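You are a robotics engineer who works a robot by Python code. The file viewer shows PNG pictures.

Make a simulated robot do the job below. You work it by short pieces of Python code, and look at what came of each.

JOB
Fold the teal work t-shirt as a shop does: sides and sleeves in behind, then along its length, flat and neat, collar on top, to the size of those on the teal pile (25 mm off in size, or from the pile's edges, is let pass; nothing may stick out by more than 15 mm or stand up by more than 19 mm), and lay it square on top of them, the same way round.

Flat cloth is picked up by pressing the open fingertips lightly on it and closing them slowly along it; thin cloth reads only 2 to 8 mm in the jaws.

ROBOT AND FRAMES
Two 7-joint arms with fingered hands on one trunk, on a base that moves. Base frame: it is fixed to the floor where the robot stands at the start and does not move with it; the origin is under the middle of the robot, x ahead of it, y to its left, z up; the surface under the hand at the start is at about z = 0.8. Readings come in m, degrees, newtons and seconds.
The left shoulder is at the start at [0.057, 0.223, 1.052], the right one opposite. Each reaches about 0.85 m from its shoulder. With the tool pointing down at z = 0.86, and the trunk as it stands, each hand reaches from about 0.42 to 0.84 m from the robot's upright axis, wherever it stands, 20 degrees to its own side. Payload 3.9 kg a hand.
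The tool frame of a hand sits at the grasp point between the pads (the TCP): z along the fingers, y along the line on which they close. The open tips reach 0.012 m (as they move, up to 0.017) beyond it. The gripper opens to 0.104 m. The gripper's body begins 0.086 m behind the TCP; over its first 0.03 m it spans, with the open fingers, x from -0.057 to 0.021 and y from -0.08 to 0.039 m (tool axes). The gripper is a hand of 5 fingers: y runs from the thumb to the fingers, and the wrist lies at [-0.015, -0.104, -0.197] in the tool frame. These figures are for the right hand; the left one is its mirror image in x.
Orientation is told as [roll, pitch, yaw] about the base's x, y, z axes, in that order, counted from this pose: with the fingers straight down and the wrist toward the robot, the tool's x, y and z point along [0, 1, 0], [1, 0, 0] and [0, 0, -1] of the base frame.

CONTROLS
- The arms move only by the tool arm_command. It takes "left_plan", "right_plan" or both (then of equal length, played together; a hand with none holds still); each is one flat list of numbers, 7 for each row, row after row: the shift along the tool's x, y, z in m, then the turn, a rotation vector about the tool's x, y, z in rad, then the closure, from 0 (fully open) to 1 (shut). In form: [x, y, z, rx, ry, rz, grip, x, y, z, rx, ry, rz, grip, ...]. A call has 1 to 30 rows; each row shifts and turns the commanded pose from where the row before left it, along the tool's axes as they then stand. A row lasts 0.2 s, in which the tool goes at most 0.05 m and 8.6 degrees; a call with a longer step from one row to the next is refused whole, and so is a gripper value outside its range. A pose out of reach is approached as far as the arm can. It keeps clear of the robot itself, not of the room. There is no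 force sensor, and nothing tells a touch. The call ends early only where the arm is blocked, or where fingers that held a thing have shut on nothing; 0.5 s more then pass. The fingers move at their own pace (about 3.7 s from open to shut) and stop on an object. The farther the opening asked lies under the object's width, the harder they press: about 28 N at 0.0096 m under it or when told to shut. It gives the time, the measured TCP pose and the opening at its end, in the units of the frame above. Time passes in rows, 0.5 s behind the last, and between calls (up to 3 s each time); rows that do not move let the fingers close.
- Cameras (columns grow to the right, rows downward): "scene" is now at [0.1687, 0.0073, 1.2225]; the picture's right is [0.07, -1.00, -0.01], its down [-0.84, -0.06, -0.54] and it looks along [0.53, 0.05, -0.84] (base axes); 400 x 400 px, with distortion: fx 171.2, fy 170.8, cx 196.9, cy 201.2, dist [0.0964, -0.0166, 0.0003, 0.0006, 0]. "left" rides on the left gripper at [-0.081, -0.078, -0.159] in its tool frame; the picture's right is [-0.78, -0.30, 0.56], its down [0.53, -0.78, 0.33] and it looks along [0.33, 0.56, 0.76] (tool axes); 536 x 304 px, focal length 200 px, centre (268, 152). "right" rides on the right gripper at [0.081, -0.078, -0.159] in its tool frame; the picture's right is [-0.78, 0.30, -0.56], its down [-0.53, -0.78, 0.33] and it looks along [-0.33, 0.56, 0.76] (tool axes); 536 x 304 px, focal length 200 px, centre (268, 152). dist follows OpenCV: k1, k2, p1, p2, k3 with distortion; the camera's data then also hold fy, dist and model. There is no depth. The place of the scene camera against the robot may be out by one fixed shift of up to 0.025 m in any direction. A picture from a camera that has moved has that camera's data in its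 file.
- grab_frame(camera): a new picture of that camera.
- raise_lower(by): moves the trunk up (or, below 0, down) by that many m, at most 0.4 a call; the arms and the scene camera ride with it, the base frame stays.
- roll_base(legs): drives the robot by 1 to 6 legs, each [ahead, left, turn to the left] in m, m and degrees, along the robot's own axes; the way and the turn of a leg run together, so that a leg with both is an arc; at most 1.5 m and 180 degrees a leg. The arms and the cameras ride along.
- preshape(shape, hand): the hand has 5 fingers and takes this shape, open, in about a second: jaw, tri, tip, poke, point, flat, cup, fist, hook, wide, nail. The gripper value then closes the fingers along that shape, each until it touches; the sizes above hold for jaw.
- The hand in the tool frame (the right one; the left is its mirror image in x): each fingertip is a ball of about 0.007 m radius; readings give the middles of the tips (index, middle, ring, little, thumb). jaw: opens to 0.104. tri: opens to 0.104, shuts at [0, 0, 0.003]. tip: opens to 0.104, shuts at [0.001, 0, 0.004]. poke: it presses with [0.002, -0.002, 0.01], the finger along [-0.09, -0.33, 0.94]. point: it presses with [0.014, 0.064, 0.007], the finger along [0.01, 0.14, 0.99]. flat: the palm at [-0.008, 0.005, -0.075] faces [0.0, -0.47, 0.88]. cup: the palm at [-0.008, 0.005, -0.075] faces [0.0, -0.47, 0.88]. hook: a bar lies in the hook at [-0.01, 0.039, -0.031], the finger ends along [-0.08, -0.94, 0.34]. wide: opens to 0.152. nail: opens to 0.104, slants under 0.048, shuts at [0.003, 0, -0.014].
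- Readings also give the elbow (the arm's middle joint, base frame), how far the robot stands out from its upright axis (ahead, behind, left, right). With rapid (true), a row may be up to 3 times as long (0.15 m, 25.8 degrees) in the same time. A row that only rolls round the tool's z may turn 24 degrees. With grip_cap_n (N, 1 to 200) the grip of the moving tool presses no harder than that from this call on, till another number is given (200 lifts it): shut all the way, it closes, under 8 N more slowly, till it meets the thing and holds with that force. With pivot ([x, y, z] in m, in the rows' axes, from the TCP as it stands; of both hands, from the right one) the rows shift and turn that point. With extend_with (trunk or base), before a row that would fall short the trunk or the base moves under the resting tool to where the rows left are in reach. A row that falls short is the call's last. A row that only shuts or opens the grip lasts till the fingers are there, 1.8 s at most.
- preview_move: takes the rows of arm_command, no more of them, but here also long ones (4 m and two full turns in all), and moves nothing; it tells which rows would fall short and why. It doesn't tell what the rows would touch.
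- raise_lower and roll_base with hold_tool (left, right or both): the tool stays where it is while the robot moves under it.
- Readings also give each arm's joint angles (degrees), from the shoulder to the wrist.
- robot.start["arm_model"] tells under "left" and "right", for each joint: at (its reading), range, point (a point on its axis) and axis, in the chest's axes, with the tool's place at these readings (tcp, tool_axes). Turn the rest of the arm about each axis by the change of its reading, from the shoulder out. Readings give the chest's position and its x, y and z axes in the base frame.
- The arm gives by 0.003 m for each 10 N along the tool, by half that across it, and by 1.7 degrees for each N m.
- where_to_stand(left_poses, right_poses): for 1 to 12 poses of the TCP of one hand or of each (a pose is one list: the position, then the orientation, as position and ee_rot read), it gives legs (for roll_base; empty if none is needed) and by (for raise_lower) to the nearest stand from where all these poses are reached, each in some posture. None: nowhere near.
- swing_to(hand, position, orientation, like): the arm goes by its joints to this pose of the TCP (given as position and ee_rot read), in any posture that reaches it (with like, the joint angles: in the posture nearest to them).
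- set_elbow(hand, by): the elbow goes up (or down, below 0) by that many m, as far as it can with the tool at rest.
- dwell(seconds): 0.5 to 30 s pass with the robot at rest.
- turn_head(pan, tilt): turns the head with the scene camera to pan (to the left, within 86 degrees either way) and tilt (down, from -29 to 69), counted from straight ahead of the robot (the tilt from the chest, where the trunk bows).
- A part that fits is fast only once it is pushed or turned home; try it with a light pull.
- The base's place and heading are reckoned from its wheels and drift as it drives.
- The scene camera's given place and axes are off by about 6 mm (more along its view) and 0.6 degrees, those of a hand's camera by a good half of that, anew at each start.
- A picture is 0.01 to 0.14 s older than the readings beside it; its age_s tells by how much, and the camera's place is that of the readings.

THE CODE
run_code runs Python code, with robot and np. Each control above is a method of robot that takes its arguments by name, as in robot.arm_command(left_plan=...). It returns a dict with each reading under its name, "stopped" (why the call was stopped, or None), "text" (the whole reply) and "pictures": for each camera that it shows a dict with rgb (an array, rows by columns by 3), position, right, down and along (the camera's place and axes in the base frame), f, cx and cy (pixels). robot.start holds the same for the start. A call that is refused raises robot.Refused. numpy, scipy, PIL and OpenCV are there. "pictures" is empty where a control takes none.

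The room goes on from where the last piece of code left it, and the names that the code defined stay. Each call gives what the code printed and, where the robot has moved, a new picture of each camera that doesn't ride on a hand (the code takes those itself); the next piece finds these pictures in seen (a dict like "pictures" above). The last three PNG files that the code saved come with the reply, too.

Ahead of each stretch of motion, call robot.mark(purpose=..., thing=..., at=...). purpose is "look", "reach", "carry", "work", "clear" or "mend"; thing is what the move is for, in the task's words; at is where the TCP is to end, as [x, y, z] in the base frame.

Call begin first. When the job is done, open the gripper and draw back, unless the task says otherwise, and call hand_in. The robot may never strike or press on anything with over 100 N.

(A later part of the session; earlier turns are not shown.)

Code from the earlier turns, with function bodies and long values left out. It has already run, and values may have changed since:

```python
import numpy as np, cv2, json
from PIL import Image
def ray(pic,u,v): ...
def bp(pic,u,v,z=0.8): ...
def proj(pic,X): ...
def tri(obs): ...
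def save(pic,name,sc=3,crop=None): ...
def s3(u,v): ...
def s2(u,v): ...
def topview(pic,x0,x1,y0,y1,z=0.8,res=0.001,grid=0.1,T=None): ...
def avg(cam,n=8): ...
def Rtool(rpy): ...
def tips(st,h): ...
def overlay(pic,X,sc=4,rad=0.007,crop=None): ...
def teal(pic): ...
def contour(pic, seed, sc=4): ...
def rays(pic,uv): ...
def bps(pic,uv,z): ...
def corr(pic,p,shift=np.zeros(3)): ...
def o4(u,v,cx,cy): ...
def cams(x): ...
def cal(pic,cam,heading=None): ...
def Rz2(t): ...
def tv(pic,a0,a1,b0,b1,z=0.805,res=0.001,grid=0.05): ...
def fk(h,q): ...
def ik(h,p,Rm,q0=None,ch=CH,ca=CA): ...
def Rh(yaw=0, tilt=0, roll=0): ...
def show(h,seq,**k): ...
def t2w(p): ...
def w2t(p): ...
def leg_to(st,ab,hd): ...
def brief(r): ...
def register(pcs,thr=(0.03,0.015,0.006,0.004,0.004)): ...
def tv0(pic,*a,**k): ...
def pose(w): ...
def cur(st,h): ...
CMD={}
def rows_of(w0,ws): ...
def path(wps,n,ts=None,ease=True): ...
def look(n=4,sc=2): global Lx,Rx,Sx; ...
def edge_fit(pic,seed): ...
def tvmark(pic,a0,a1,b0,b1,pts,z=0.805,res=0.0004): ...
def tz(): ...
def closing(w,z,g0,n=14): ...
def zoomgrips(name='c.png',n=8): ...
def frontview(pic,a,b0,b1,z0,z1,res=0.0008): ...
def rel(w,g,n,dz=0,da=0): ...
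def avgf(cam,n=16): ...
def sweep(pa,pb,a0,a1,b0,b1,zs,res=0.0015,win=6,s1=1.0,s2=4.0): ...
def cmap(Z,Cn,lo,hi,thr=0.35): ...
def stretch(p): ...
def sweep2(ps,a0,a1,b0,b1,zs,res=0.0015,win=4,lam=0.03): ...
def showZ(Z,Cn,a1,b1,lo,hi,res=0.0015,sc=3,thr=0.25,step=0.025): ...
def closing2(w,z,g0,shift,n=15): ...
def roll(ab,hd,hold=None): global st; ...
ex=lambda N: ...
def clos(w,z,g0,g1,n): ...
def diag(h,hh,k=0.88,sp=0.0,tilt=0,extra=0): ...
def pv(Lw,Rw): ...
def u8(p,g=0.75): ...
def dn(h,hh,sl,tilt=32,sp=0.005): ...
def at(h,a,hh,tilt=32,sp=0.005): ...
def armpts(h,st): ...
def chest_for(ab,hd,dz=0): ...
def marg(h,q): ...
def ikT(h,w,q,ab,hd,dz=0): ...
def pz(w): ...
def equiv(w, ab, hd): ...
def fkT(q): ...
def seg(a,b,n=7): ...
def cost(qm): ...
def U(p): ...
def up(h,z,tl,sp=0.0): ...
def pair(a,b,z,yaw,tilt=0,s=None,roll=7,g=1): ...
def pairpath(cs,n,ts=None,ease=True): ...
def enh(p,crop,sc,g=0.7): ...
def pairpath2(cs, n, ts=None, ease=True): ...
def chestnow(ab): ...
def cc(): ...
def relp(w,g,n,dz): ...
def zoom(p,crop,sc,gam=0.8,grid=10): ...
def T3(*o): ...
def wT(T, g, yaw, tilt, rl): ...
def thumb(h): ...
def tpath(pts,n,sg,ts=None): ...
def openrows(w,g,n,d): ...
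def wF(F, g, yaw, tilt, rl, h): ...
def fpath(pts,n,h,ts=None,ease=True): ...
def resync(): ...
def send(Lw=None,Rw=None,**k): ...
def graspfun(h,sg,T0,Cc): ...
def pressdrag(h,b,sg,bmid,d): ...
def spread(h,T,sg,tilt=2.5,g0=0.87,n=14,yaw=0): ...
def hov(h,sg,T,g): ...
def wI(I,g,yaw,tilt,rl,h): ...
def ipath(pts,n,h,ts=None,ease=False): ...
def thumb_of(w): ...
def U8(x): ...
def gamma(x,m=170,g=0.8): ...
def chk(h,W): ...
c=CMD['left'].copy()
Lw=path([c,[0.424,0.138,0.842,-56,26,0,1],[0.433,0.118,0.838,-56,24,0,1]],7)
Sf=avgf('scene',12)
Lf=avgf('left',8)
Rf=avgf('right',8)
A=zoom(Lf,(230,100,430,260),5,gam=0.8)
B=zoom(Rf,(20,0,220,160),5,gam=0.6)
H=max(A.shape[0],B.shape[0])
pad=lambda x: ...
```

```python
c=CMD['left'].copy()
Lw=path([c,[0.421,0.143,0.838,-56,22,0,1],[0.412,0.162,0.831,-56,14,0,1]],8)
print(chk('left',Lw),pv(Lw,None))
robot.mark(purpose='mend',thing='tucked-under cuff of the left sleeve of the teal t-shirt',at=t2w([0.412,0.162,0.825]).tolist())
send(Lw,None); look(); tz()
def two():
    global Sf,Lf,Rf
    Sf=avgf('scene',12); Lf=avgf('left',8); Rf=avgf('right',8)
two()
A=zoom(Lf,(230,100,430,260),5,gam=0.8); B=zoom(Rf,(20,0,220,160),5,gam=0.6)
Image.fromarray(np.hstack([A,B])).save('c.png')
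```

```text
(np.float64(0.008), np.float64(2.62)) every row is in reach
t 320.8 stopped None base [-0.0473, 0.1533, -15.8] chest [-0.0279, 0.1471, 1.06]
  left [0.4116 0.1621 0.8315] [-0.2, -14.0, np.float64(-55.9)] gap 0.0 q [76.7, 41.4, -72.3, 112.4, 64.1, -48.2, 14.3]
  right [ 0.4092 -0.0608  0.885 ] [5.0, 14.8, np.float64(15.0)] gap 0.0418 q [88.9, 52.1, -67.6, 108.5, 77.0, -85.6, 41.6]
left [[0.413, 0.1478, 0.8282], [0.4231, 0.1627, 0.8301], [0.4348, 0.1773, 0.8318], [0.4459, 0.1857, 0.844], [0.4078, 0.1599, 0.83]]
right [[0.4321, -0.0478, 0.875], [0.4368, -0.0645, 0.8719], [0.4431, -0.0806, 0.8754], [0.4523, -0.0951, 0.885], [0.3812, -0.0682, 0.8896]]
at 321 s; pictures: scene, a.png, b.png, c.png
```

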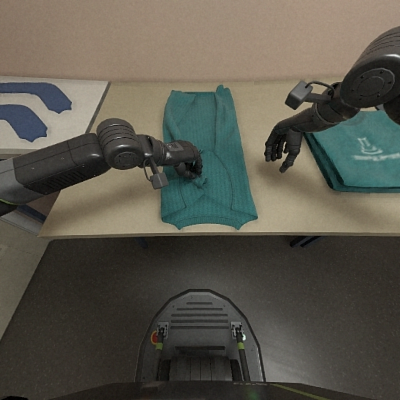

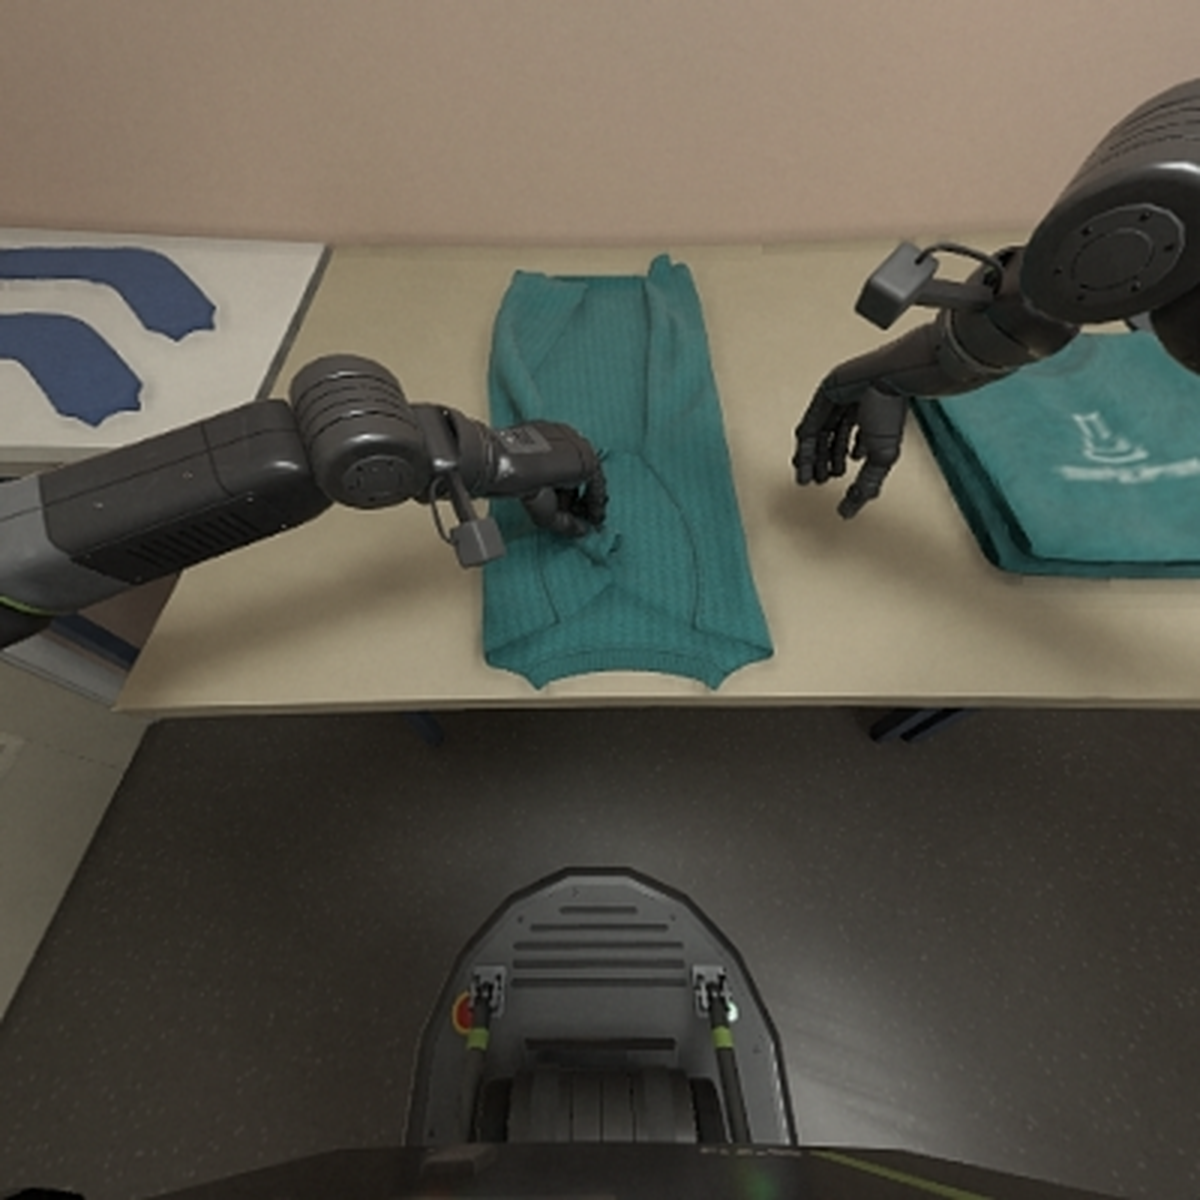

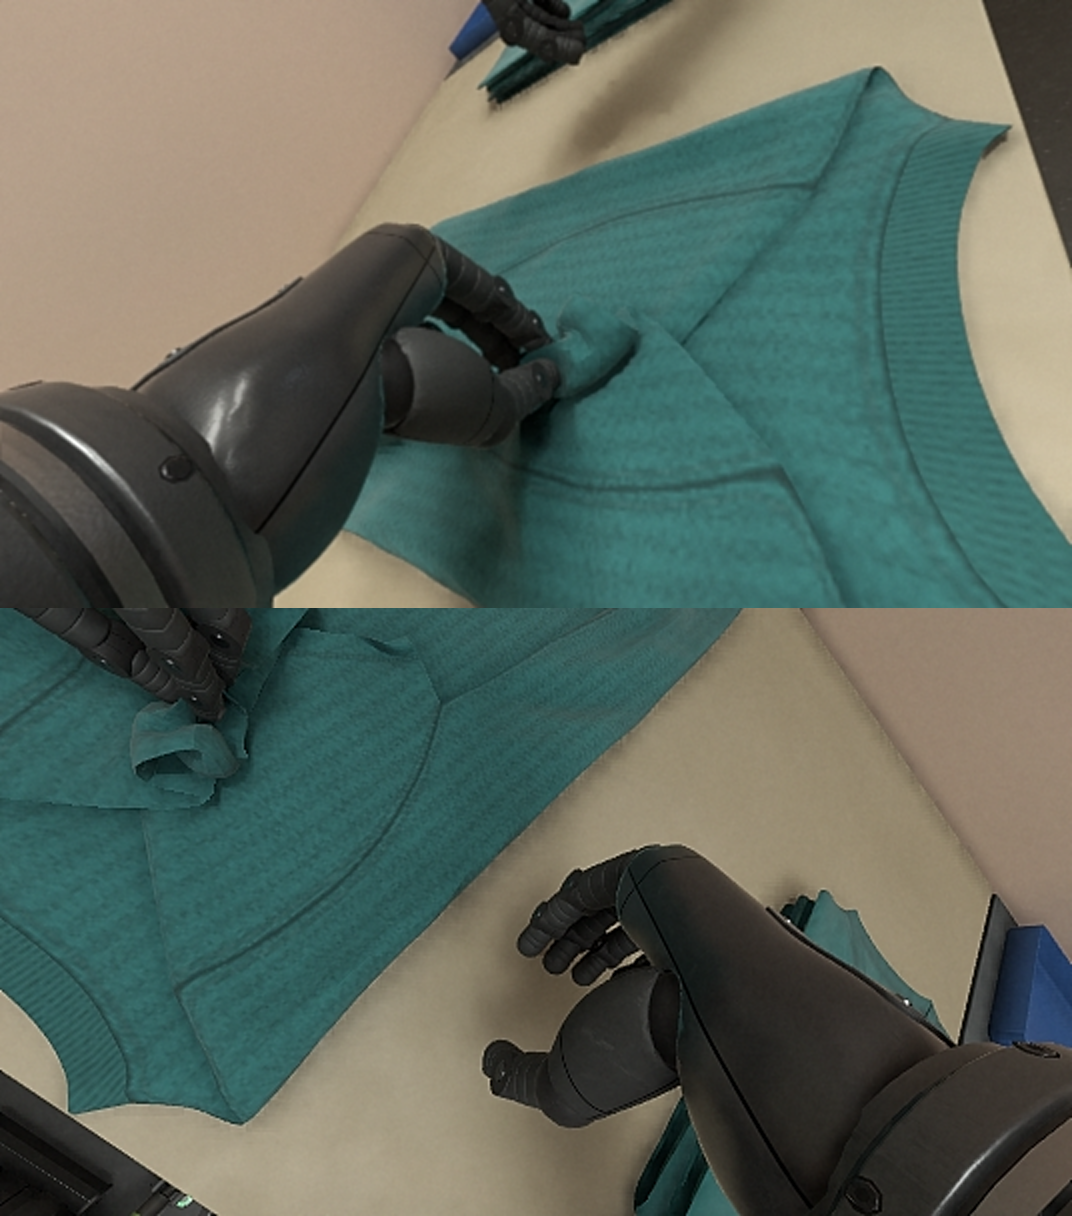

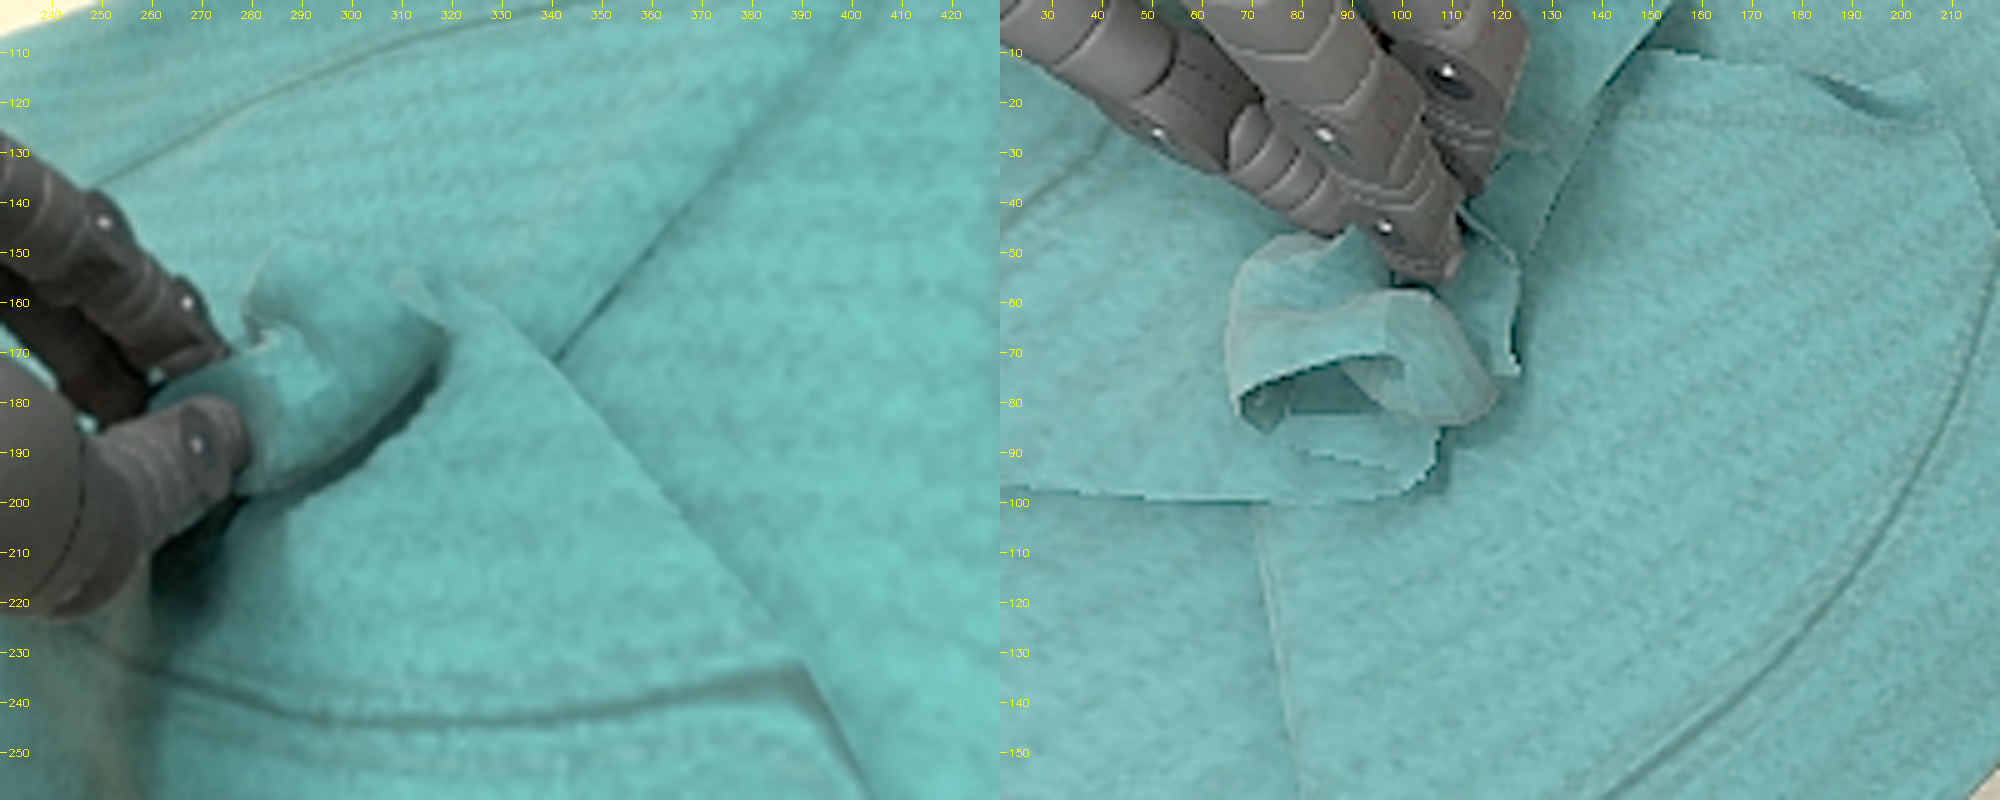

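```python
from scipy.optimize import least_squares
def wTF(T,F,rl,h,x0=None):
    sx=1 if h=='right' else -1; D=np.array(F)-np.array(T)
    y0=np.degrees(np.arctan2(D[1],D[0]))
    f=lambda x:(Rh(x[0],x[1],rl)@np.array([-0.0025*sx,0.119-0.104*x[2],0.0015])-D)*1000
    s=least_squares(f,[y0,0,0.5]).x
    return wT(T,float(np.clip(s[2],0,1)),s[0],s[1],rl)
F0=np.array([0.418,0.155,0.8265]); T1=np.array([0.4015,0.192,0.816])
w1=wTF(T1+[0,0,0.012],F0,0,'left'); w2=wTF(T1,F0,0,'left'); print(w1,w2)
A=path([CMD['left'],w1,w2],8,ts=[0,0.6,1],ease=False)
d=(F0-T1)[:2]; d/=np.linalg.norm(d)
ss=np.linspace(0,0.077,13)[1:]
B=np.array([wTF(T1,np.r_[F0[:2]+d*s,np.interp(s,[0,0.02,0.05,0.08],[0.8265,0.825,0.8185,0.818])],0,'left') for s in ss])
Lw=np.vstack([A,B,B[-1:],B[-1:]]); print(Lw.round(3)); print(chk('left',Lw),pv(Lw,None))
send(Lw,None); look(); tz(); two()
A=zoom(Lf,(230,60,430,220),5,gam=0.8); B=zoom(Rf,(60,0,260,160),5,gam=0.6)
Image.fromarray(np.hstack([A,B])).save('c.png')
```

```text
[ 4.08754206e-01  1.72593968e-01  8.30500000e-01 -6.95036586e+01
  7.66691759e-14  0.00000000e+00  7.55431411e-01] [  0.40842151   0.17348397   0.82450728 -69.50365861  16.61446457
   0.           0.74279566]
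[[ 4.1100e-01  1.6500e-01  8.3100e-01 -6.0335e+01  7.5530e+00  0.0000e+00
   9.2400e-01]
 [ 4.1000e-01  1.6800e-01  8.3100e-01 -6.4143e+01  3.4380e+00  0.0000e+00
   8.5800e-01]
 [ 4.0900e-01  1.7000e-01  8.3100e-01 -6.7130e+01  1.1470e+00  0.0000e+00
   8.0400e-01]
 [ 4.0900e-01  1.7200e-01  8.3100e-01 -6.9004e+01  1.7200e-01  0.0000e+00
   7.6900e-01]
 [ 4.0900e-01  1.7300e-01  8.3000e-01 -6.9504e+01  8.8000e-02  0.0000e+00
   7.5400e-01]
 [ 4.0900e-01  1.7300e-01  8.2900e-01 -6.9504e+01  2.8840e+00  0.0000e+00
   7.4800e-01]
 [ 4.0800e-01  1.7300e-01  8.2700e-01 -6.9504e+01  8.7740e+00  0.0000e+00
   7.4400e-01]
 [ 4.0800e-01  1.7300e-01  8.2500e-01 -6.9504e+01  1.6614e+01  0.0000e+00
   7.4300e-01]
 [ 4.1000e-01  1.7000e-01  8.2400e-01 -6.9019e+01  1.3861e+01  0.0000e+00
   6.8400e-01]
 [ 4.1100e-01  1.6700e-01  8.2400e-01 -6.8652e+01  1.1735e+01  0.0000e+00
   6.2400e-01]
 [ 4.1200e-01  1.6400e-01  8.2400e-01 -6.8363e+01  1.0048e+01  0.0000e+00
   5.6400e-01]
 [ 4.1400e-01  1.6100e-01  8.2300e-01 -6.8131e+01  7.9940e+00  0.0000e+00
   5.0400e-01]
 [ 4.1500e-01  1.5800e-01  8.2200e-01 -6.7939e+01  6.2070e+00  0.0000e+00
   4.4400e-01]
 [ 4.1700e-01  1.5500e-01  8.2200e-01 -6.7779e+01  4.7030e+00  0.0000e+00
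   3.8300e-01]
 [ 4.1800e-01  1.5200e-01  8.2100e-01 -6.7643e+01  3.4210e+00  0.0000e+00
   3.2300e-01]
 [ 4.1900e-01  1.4900e-01  8.2100e-01 -6.7525e+01  2.4820e+00  0.0000e+00
   2.6100e-01]
 [ 4.2000e-01  1.4600e-01  8.2000e-01 -6.7424e+01  2.2570e+00  0.0000e+00
   2.0000e-01]
 [ 4.2200e-01  1.4300e-01  8.2000e-01 -6.7334e+01  2.0600e+00  0.0000e+00
   1.3800e-01]
 [ 4.2300e-01  1.4000e-01  8.2000e-01 -6.7255e+01  1.8860e+00  0.0000e+00
   7.6000e-02]
 [ 4.2400e-01  1.3700e-01  8.2000e-01 -6.7185e+01  1.7310e+00  0.0000e+00
   1.4000e-02]
 [ 4.2400e-01  1.3700e-01  8.2000e-01 -6.7185e+01  1.7310e+00  0.0000e+00
   1.4000e-02]
 [ 4.2400e-01  1.3700e-01  8.2000e-01 -6.7185e+01  1.7310e+00  0.0000e+00
   1.4000e-02]]
(np.float64(0.0034), np.float64(7.84)) every row is in reach
t 326.1 stopped None base [-0.0473, 0.1534, -15.8] chest [-0.0279, 0.1468, 1.0601]
  left [0.4241 0.1385 0.8201] [0.2, -2.1, np.float64(-67.0)] gap 0.097 q [83.4, 30.5, -75.7, 98.0, 78.8, -58.6, -3.0]
  right [ 0.4091 -0.0611  0.885 ] [5.0, 14.8, np.float64(15.0)] gap 0.0418 q [88.9, 52.2, -67.6, 108.5, 77.0, -85.6, 41.6]
left [[0.4393, 0.0876, 0.818], [0.4581, 0.0888, 0.818], [0.4732, 0.0952, 0.8224], [0.4849, 0.1052, 0.8395], [0.4021, 0.193, 0.8167]]
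right [[0.4321, -0.0481, 0.875], [0.4368, -0.0648, 0.8719], [0.4431, -0.0809, 0.8754], [0.4523, -0.0954, 0.885], [0.3811, -0.0685, 0.8896]]
at 326 s; pictures: scene, a.png, b.png, c.png
```

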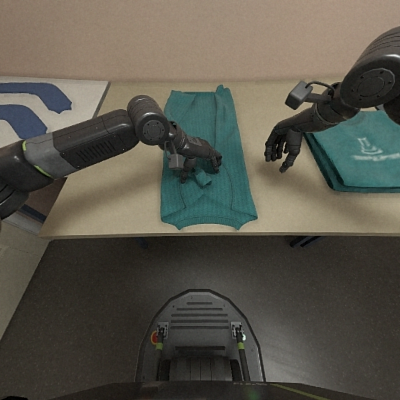

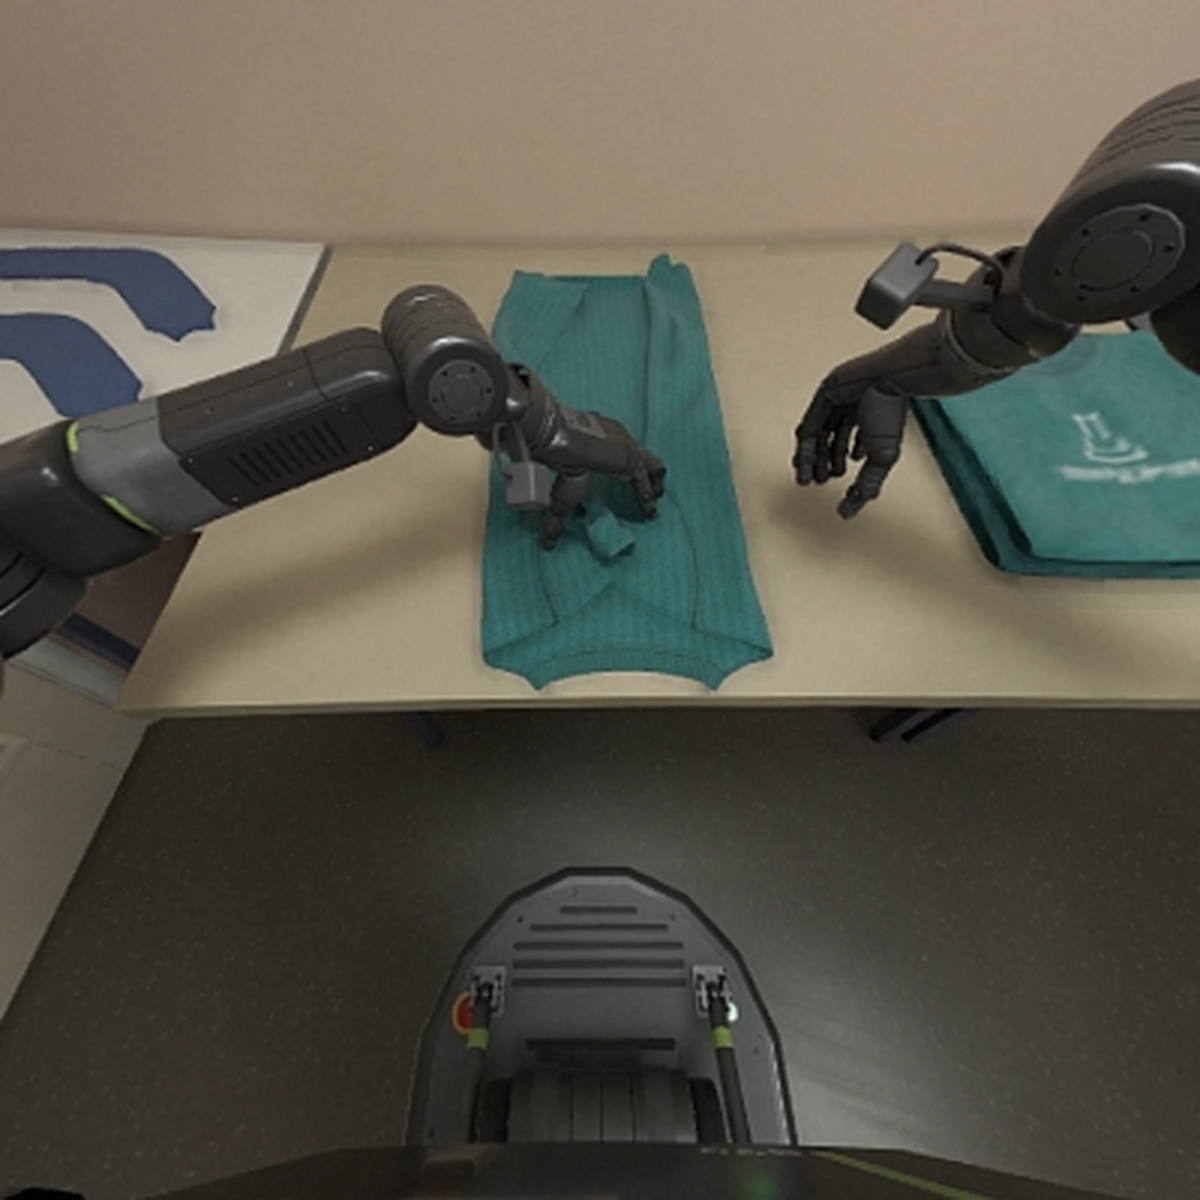

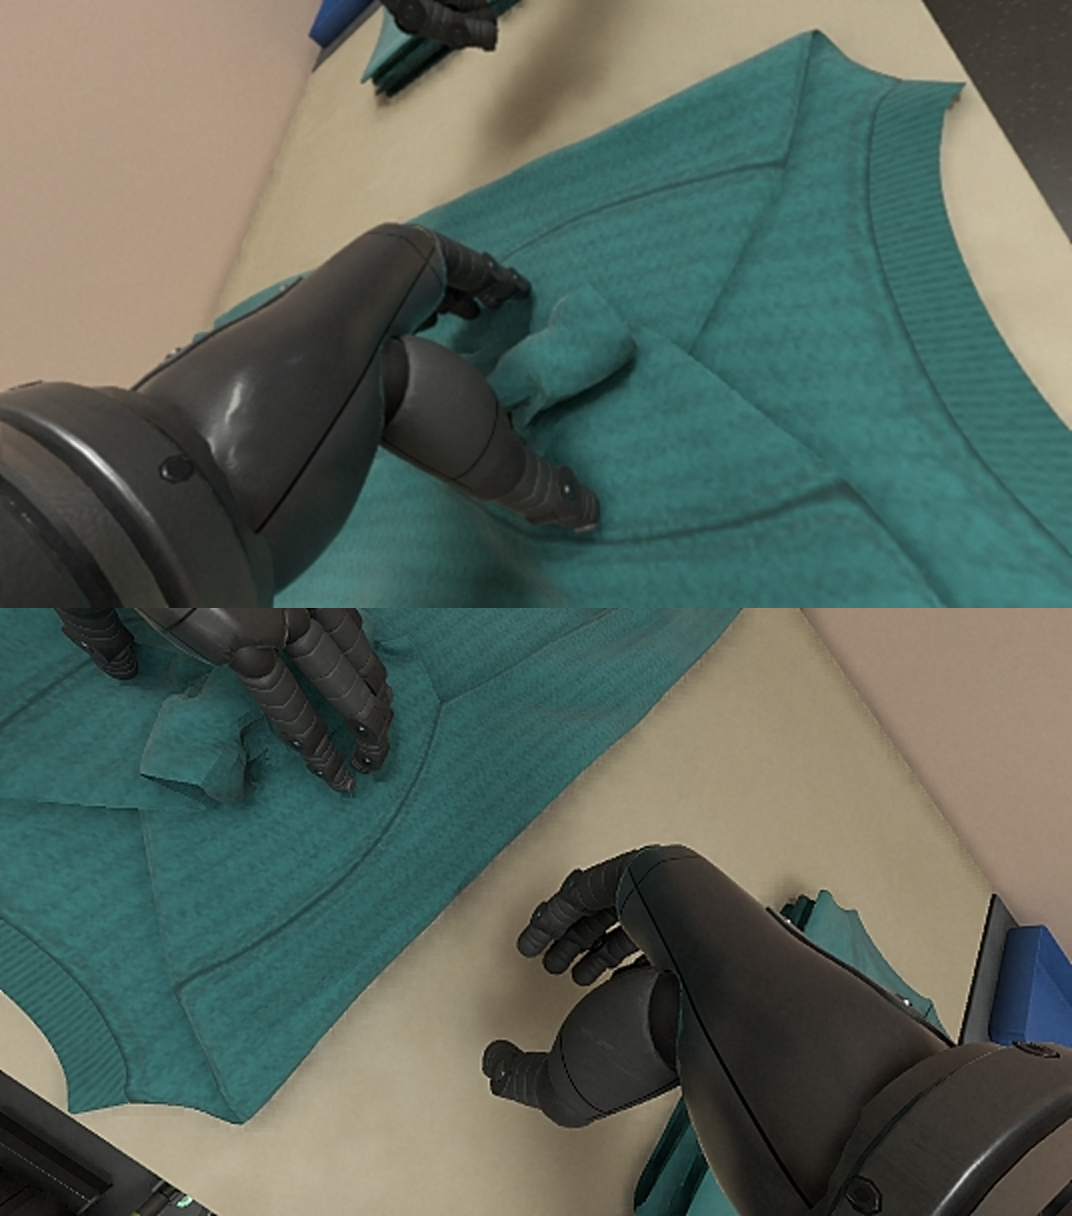

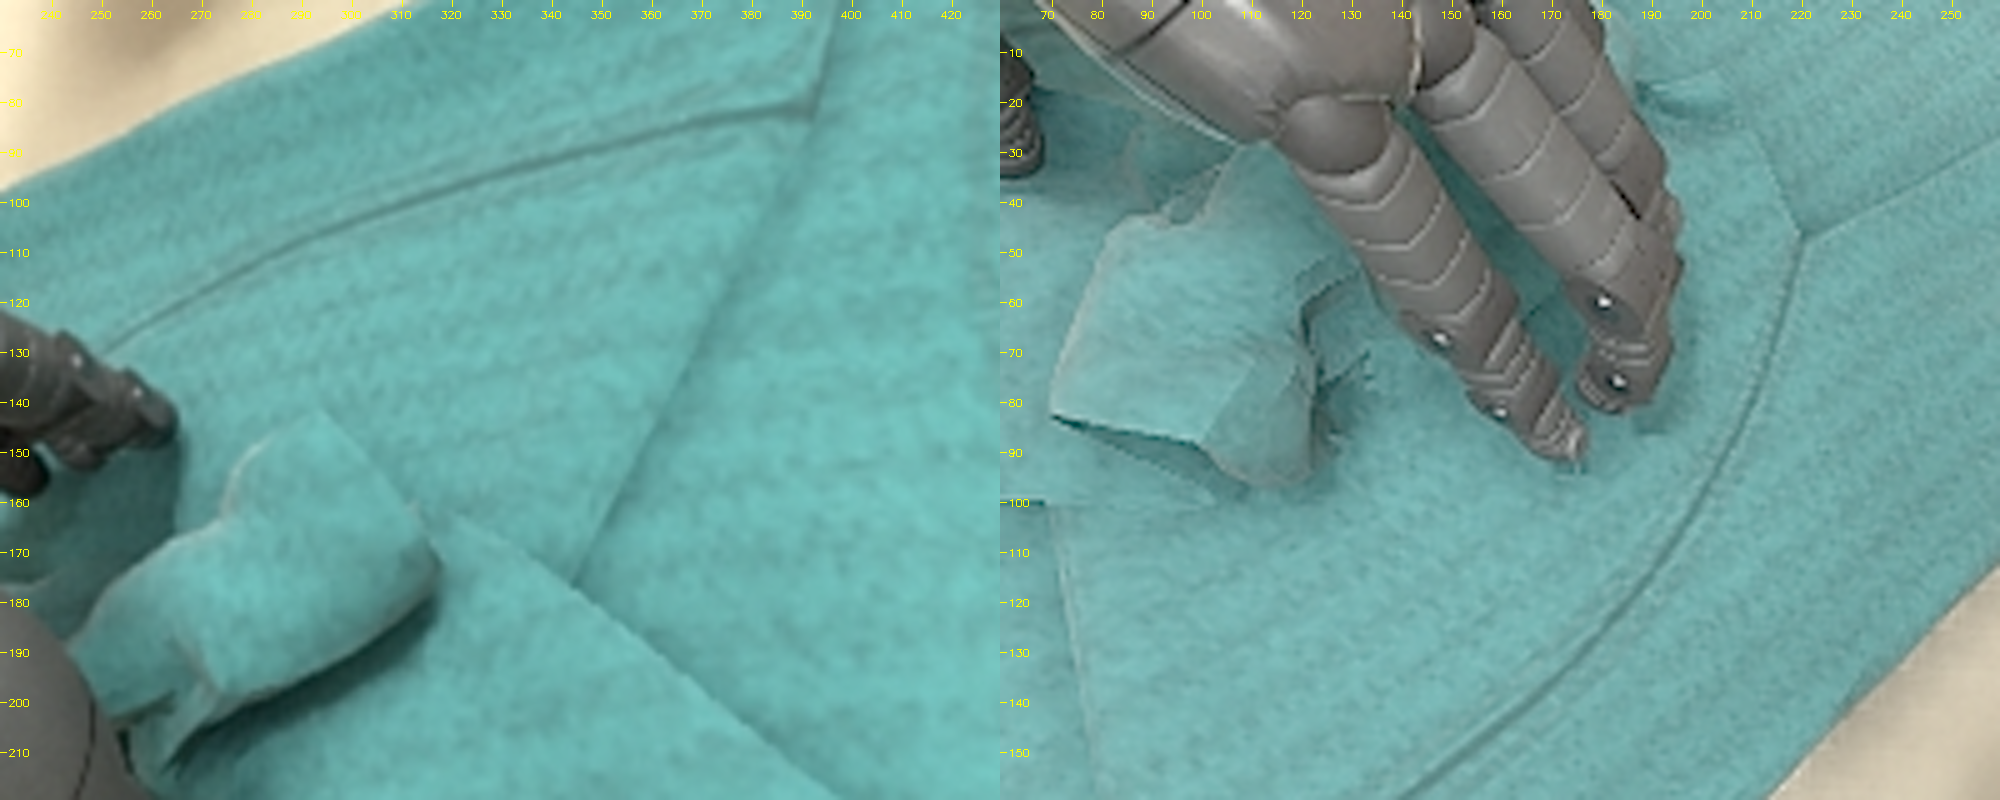

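```python
c=CMD['left'].copy()
Lw=path([c,c+[0,0,0.035,0,0,0,0],[0.43,0.185,0.875,-55,-5,0,0.45]],7)
print(chk('left',Lw),pv(Lw,None))
send(Lw,None); look(); two()
A=zoom(Lf,(230,40,430,200),5,gam=0.8); B=zoom(Rf,(40,0,240,160),5,gam=0.6)
Image.fromarray(np.hstack([A,B])).save('c.png')
```

```text
(np.float64(0.0164), np.float64(4.68)) every row is in reach
t 328.0 stopped None base [-0.0473, 0.1534, -15.8] chest [-0.0279, 0.147, 1.0602]
  left [0.4294 0.1862 0.8753] [0.1, 4.8, np.float64(-54.9)] gap 0.0619 q [91.9, 33.7, -75.1, 100.1, 80.0, -69.7, 10.1]
  right [ 0.4091 -0.0609  0.885 ] [5.0, 14.8, np.float64(15.0)] gap 0.0418 q [88.8, 52.1, -67.6, 108.5, 77.0, -85.6, 41.6]
at 328 s; pictures: scene, a.png, b.png, c.png
```

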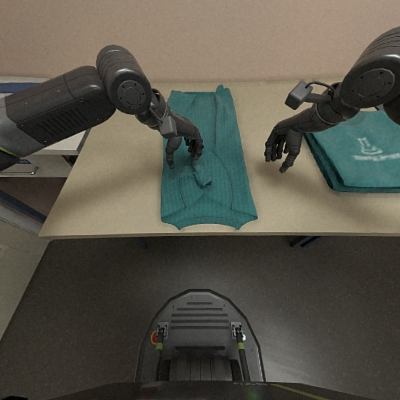

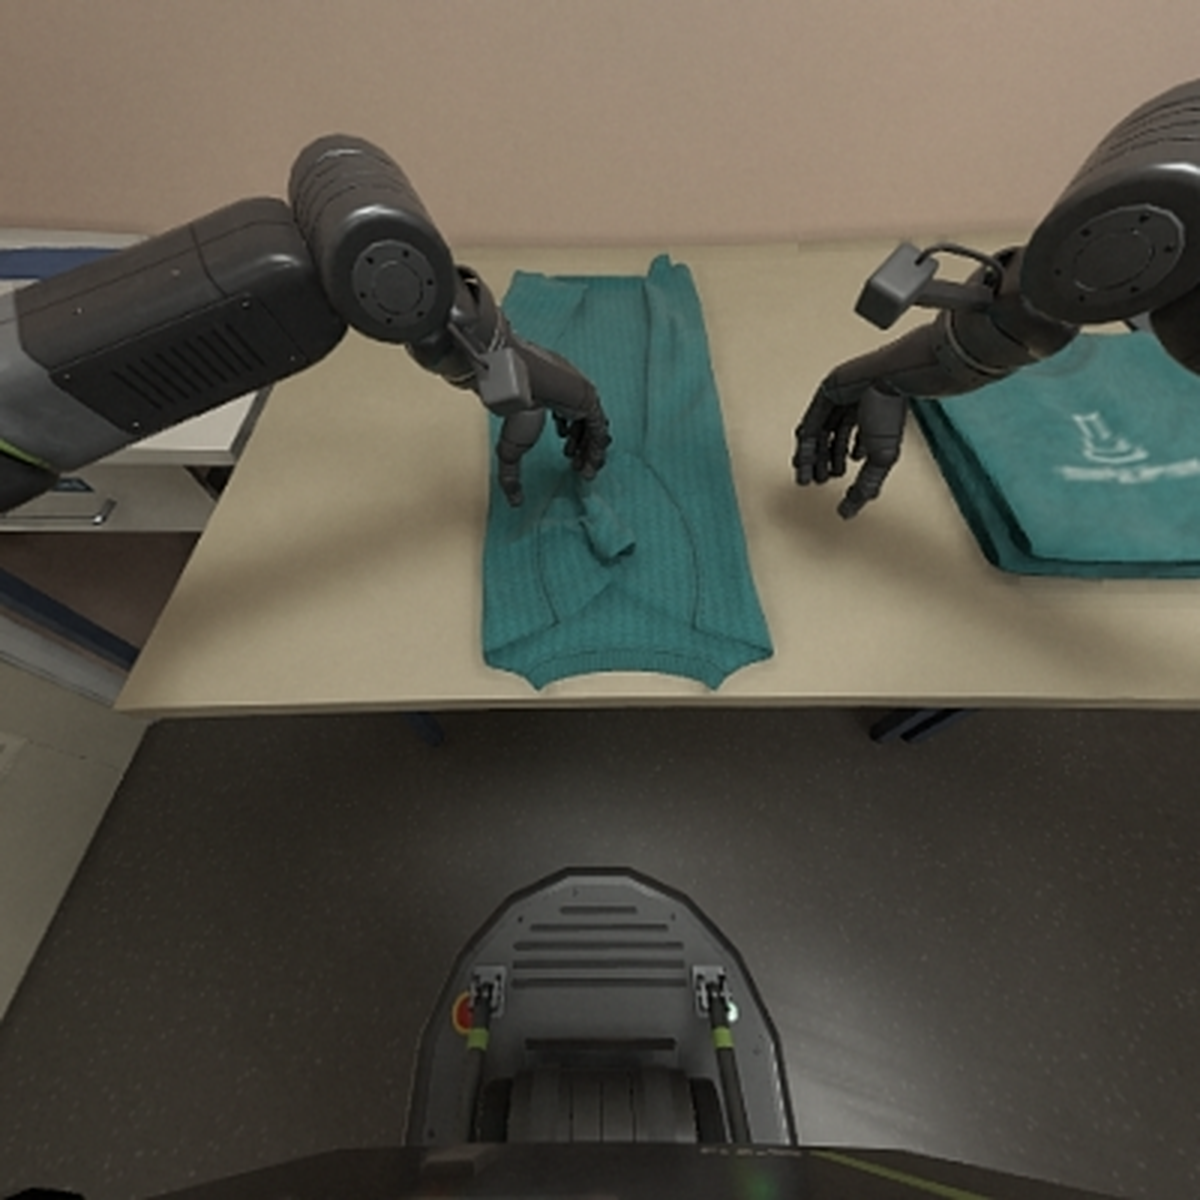

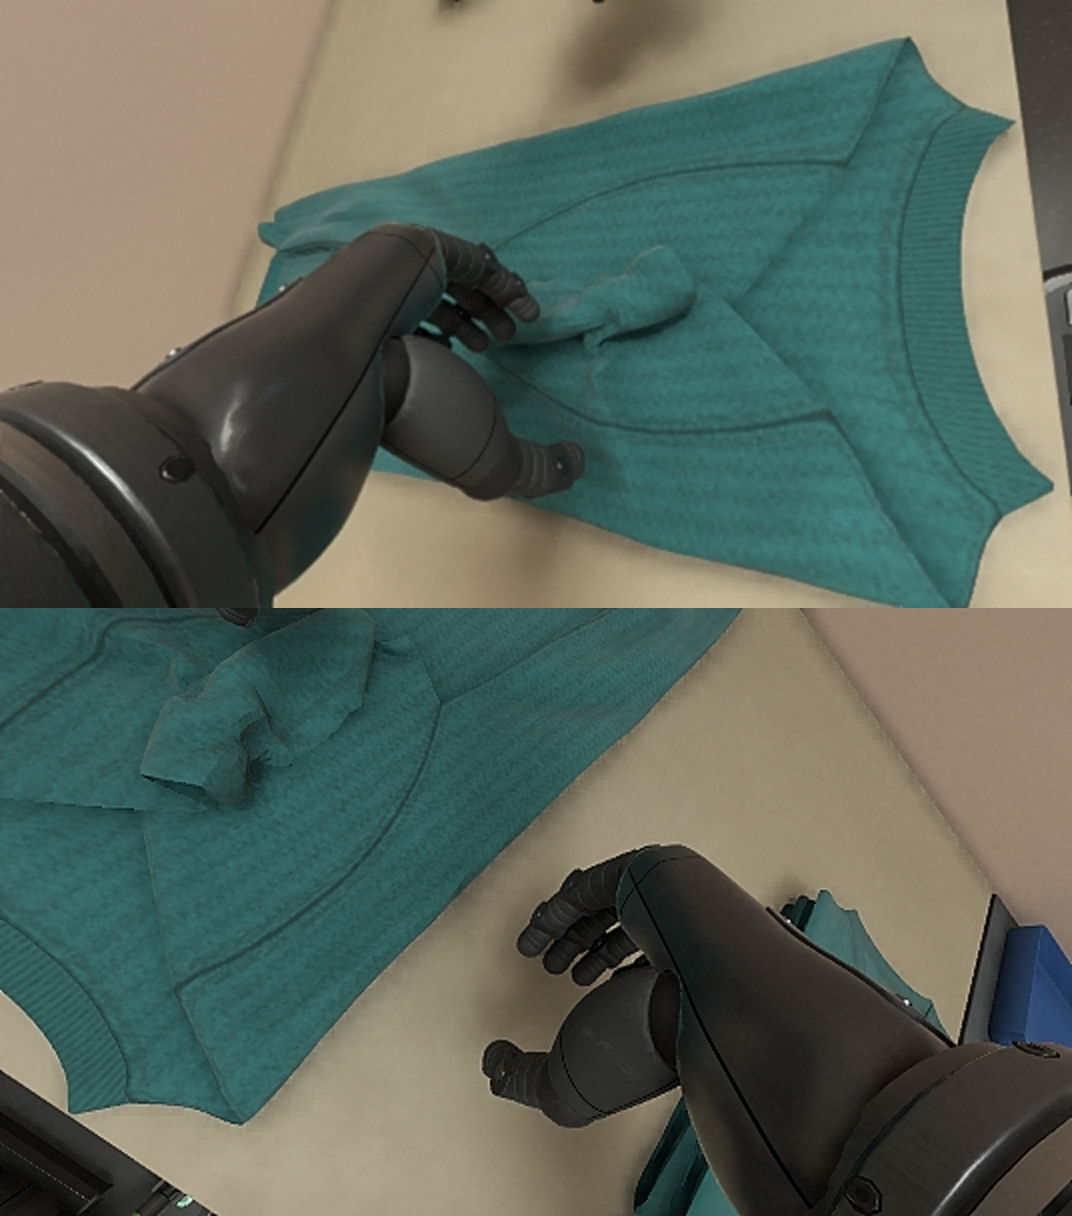

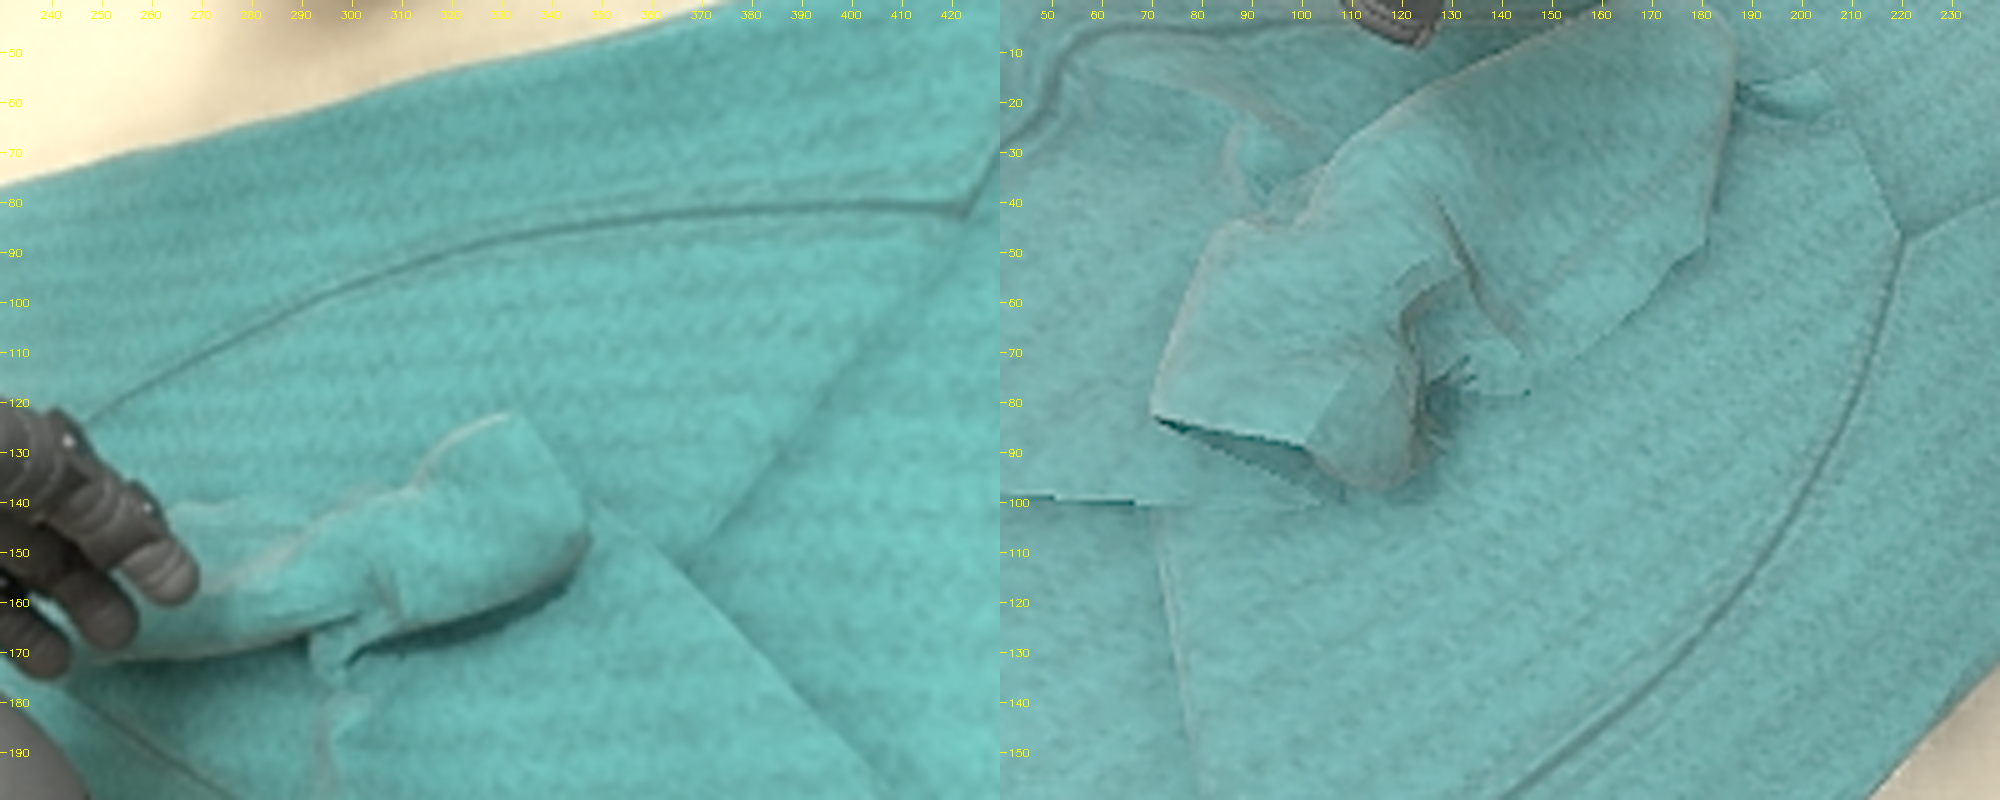

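```python
Z,Cn=sweep2([Rf,Lf],0.35,0.55,0.04,0.24,np.arange(0.80,0.86,0.001),res=0.001,win=2.5,lam=0.01)
Image.fromarray(showZ(Z,Cn,0.55,0.24,0.8,0.85,res=0.001,sc=5,step=0.0125)).save('d.png')
ims=[gamma(tv(p,0.34,0.58,0.04,0.26,z=0.815,res=0.0004,grid=0.02),m=150,g=0.9) for p in(Sf,Rf,Lf)]
Image.fromarray(np.hstack(ims)).save('c.png')
for uv in [(145,78),(160,69),(181,48),(187,15),(125,80),(108,100)]: print(uv,w2t(bp(Rf,*uv,z=0.815)).round(4))
Image.fromarray(zoom(Rf,(60,10,200,115),11,gam=0.9)).save('e.png')
```

```text
(145, 78) [0.4276 0.1099 0.815 ]
(160, 69) [0.4477 0.1095 0.815 ]
(181, 48) [0.4863 0.117  0.815 ]
(187, 15) [0.5252 0.147  0.815 ]
(125, 80) [0.4106 0.119  0.815 ]
(108, 100) [0.3836 0.111  0.815 ]
at 328 s; pictures: d.png, c.png, e.png
```

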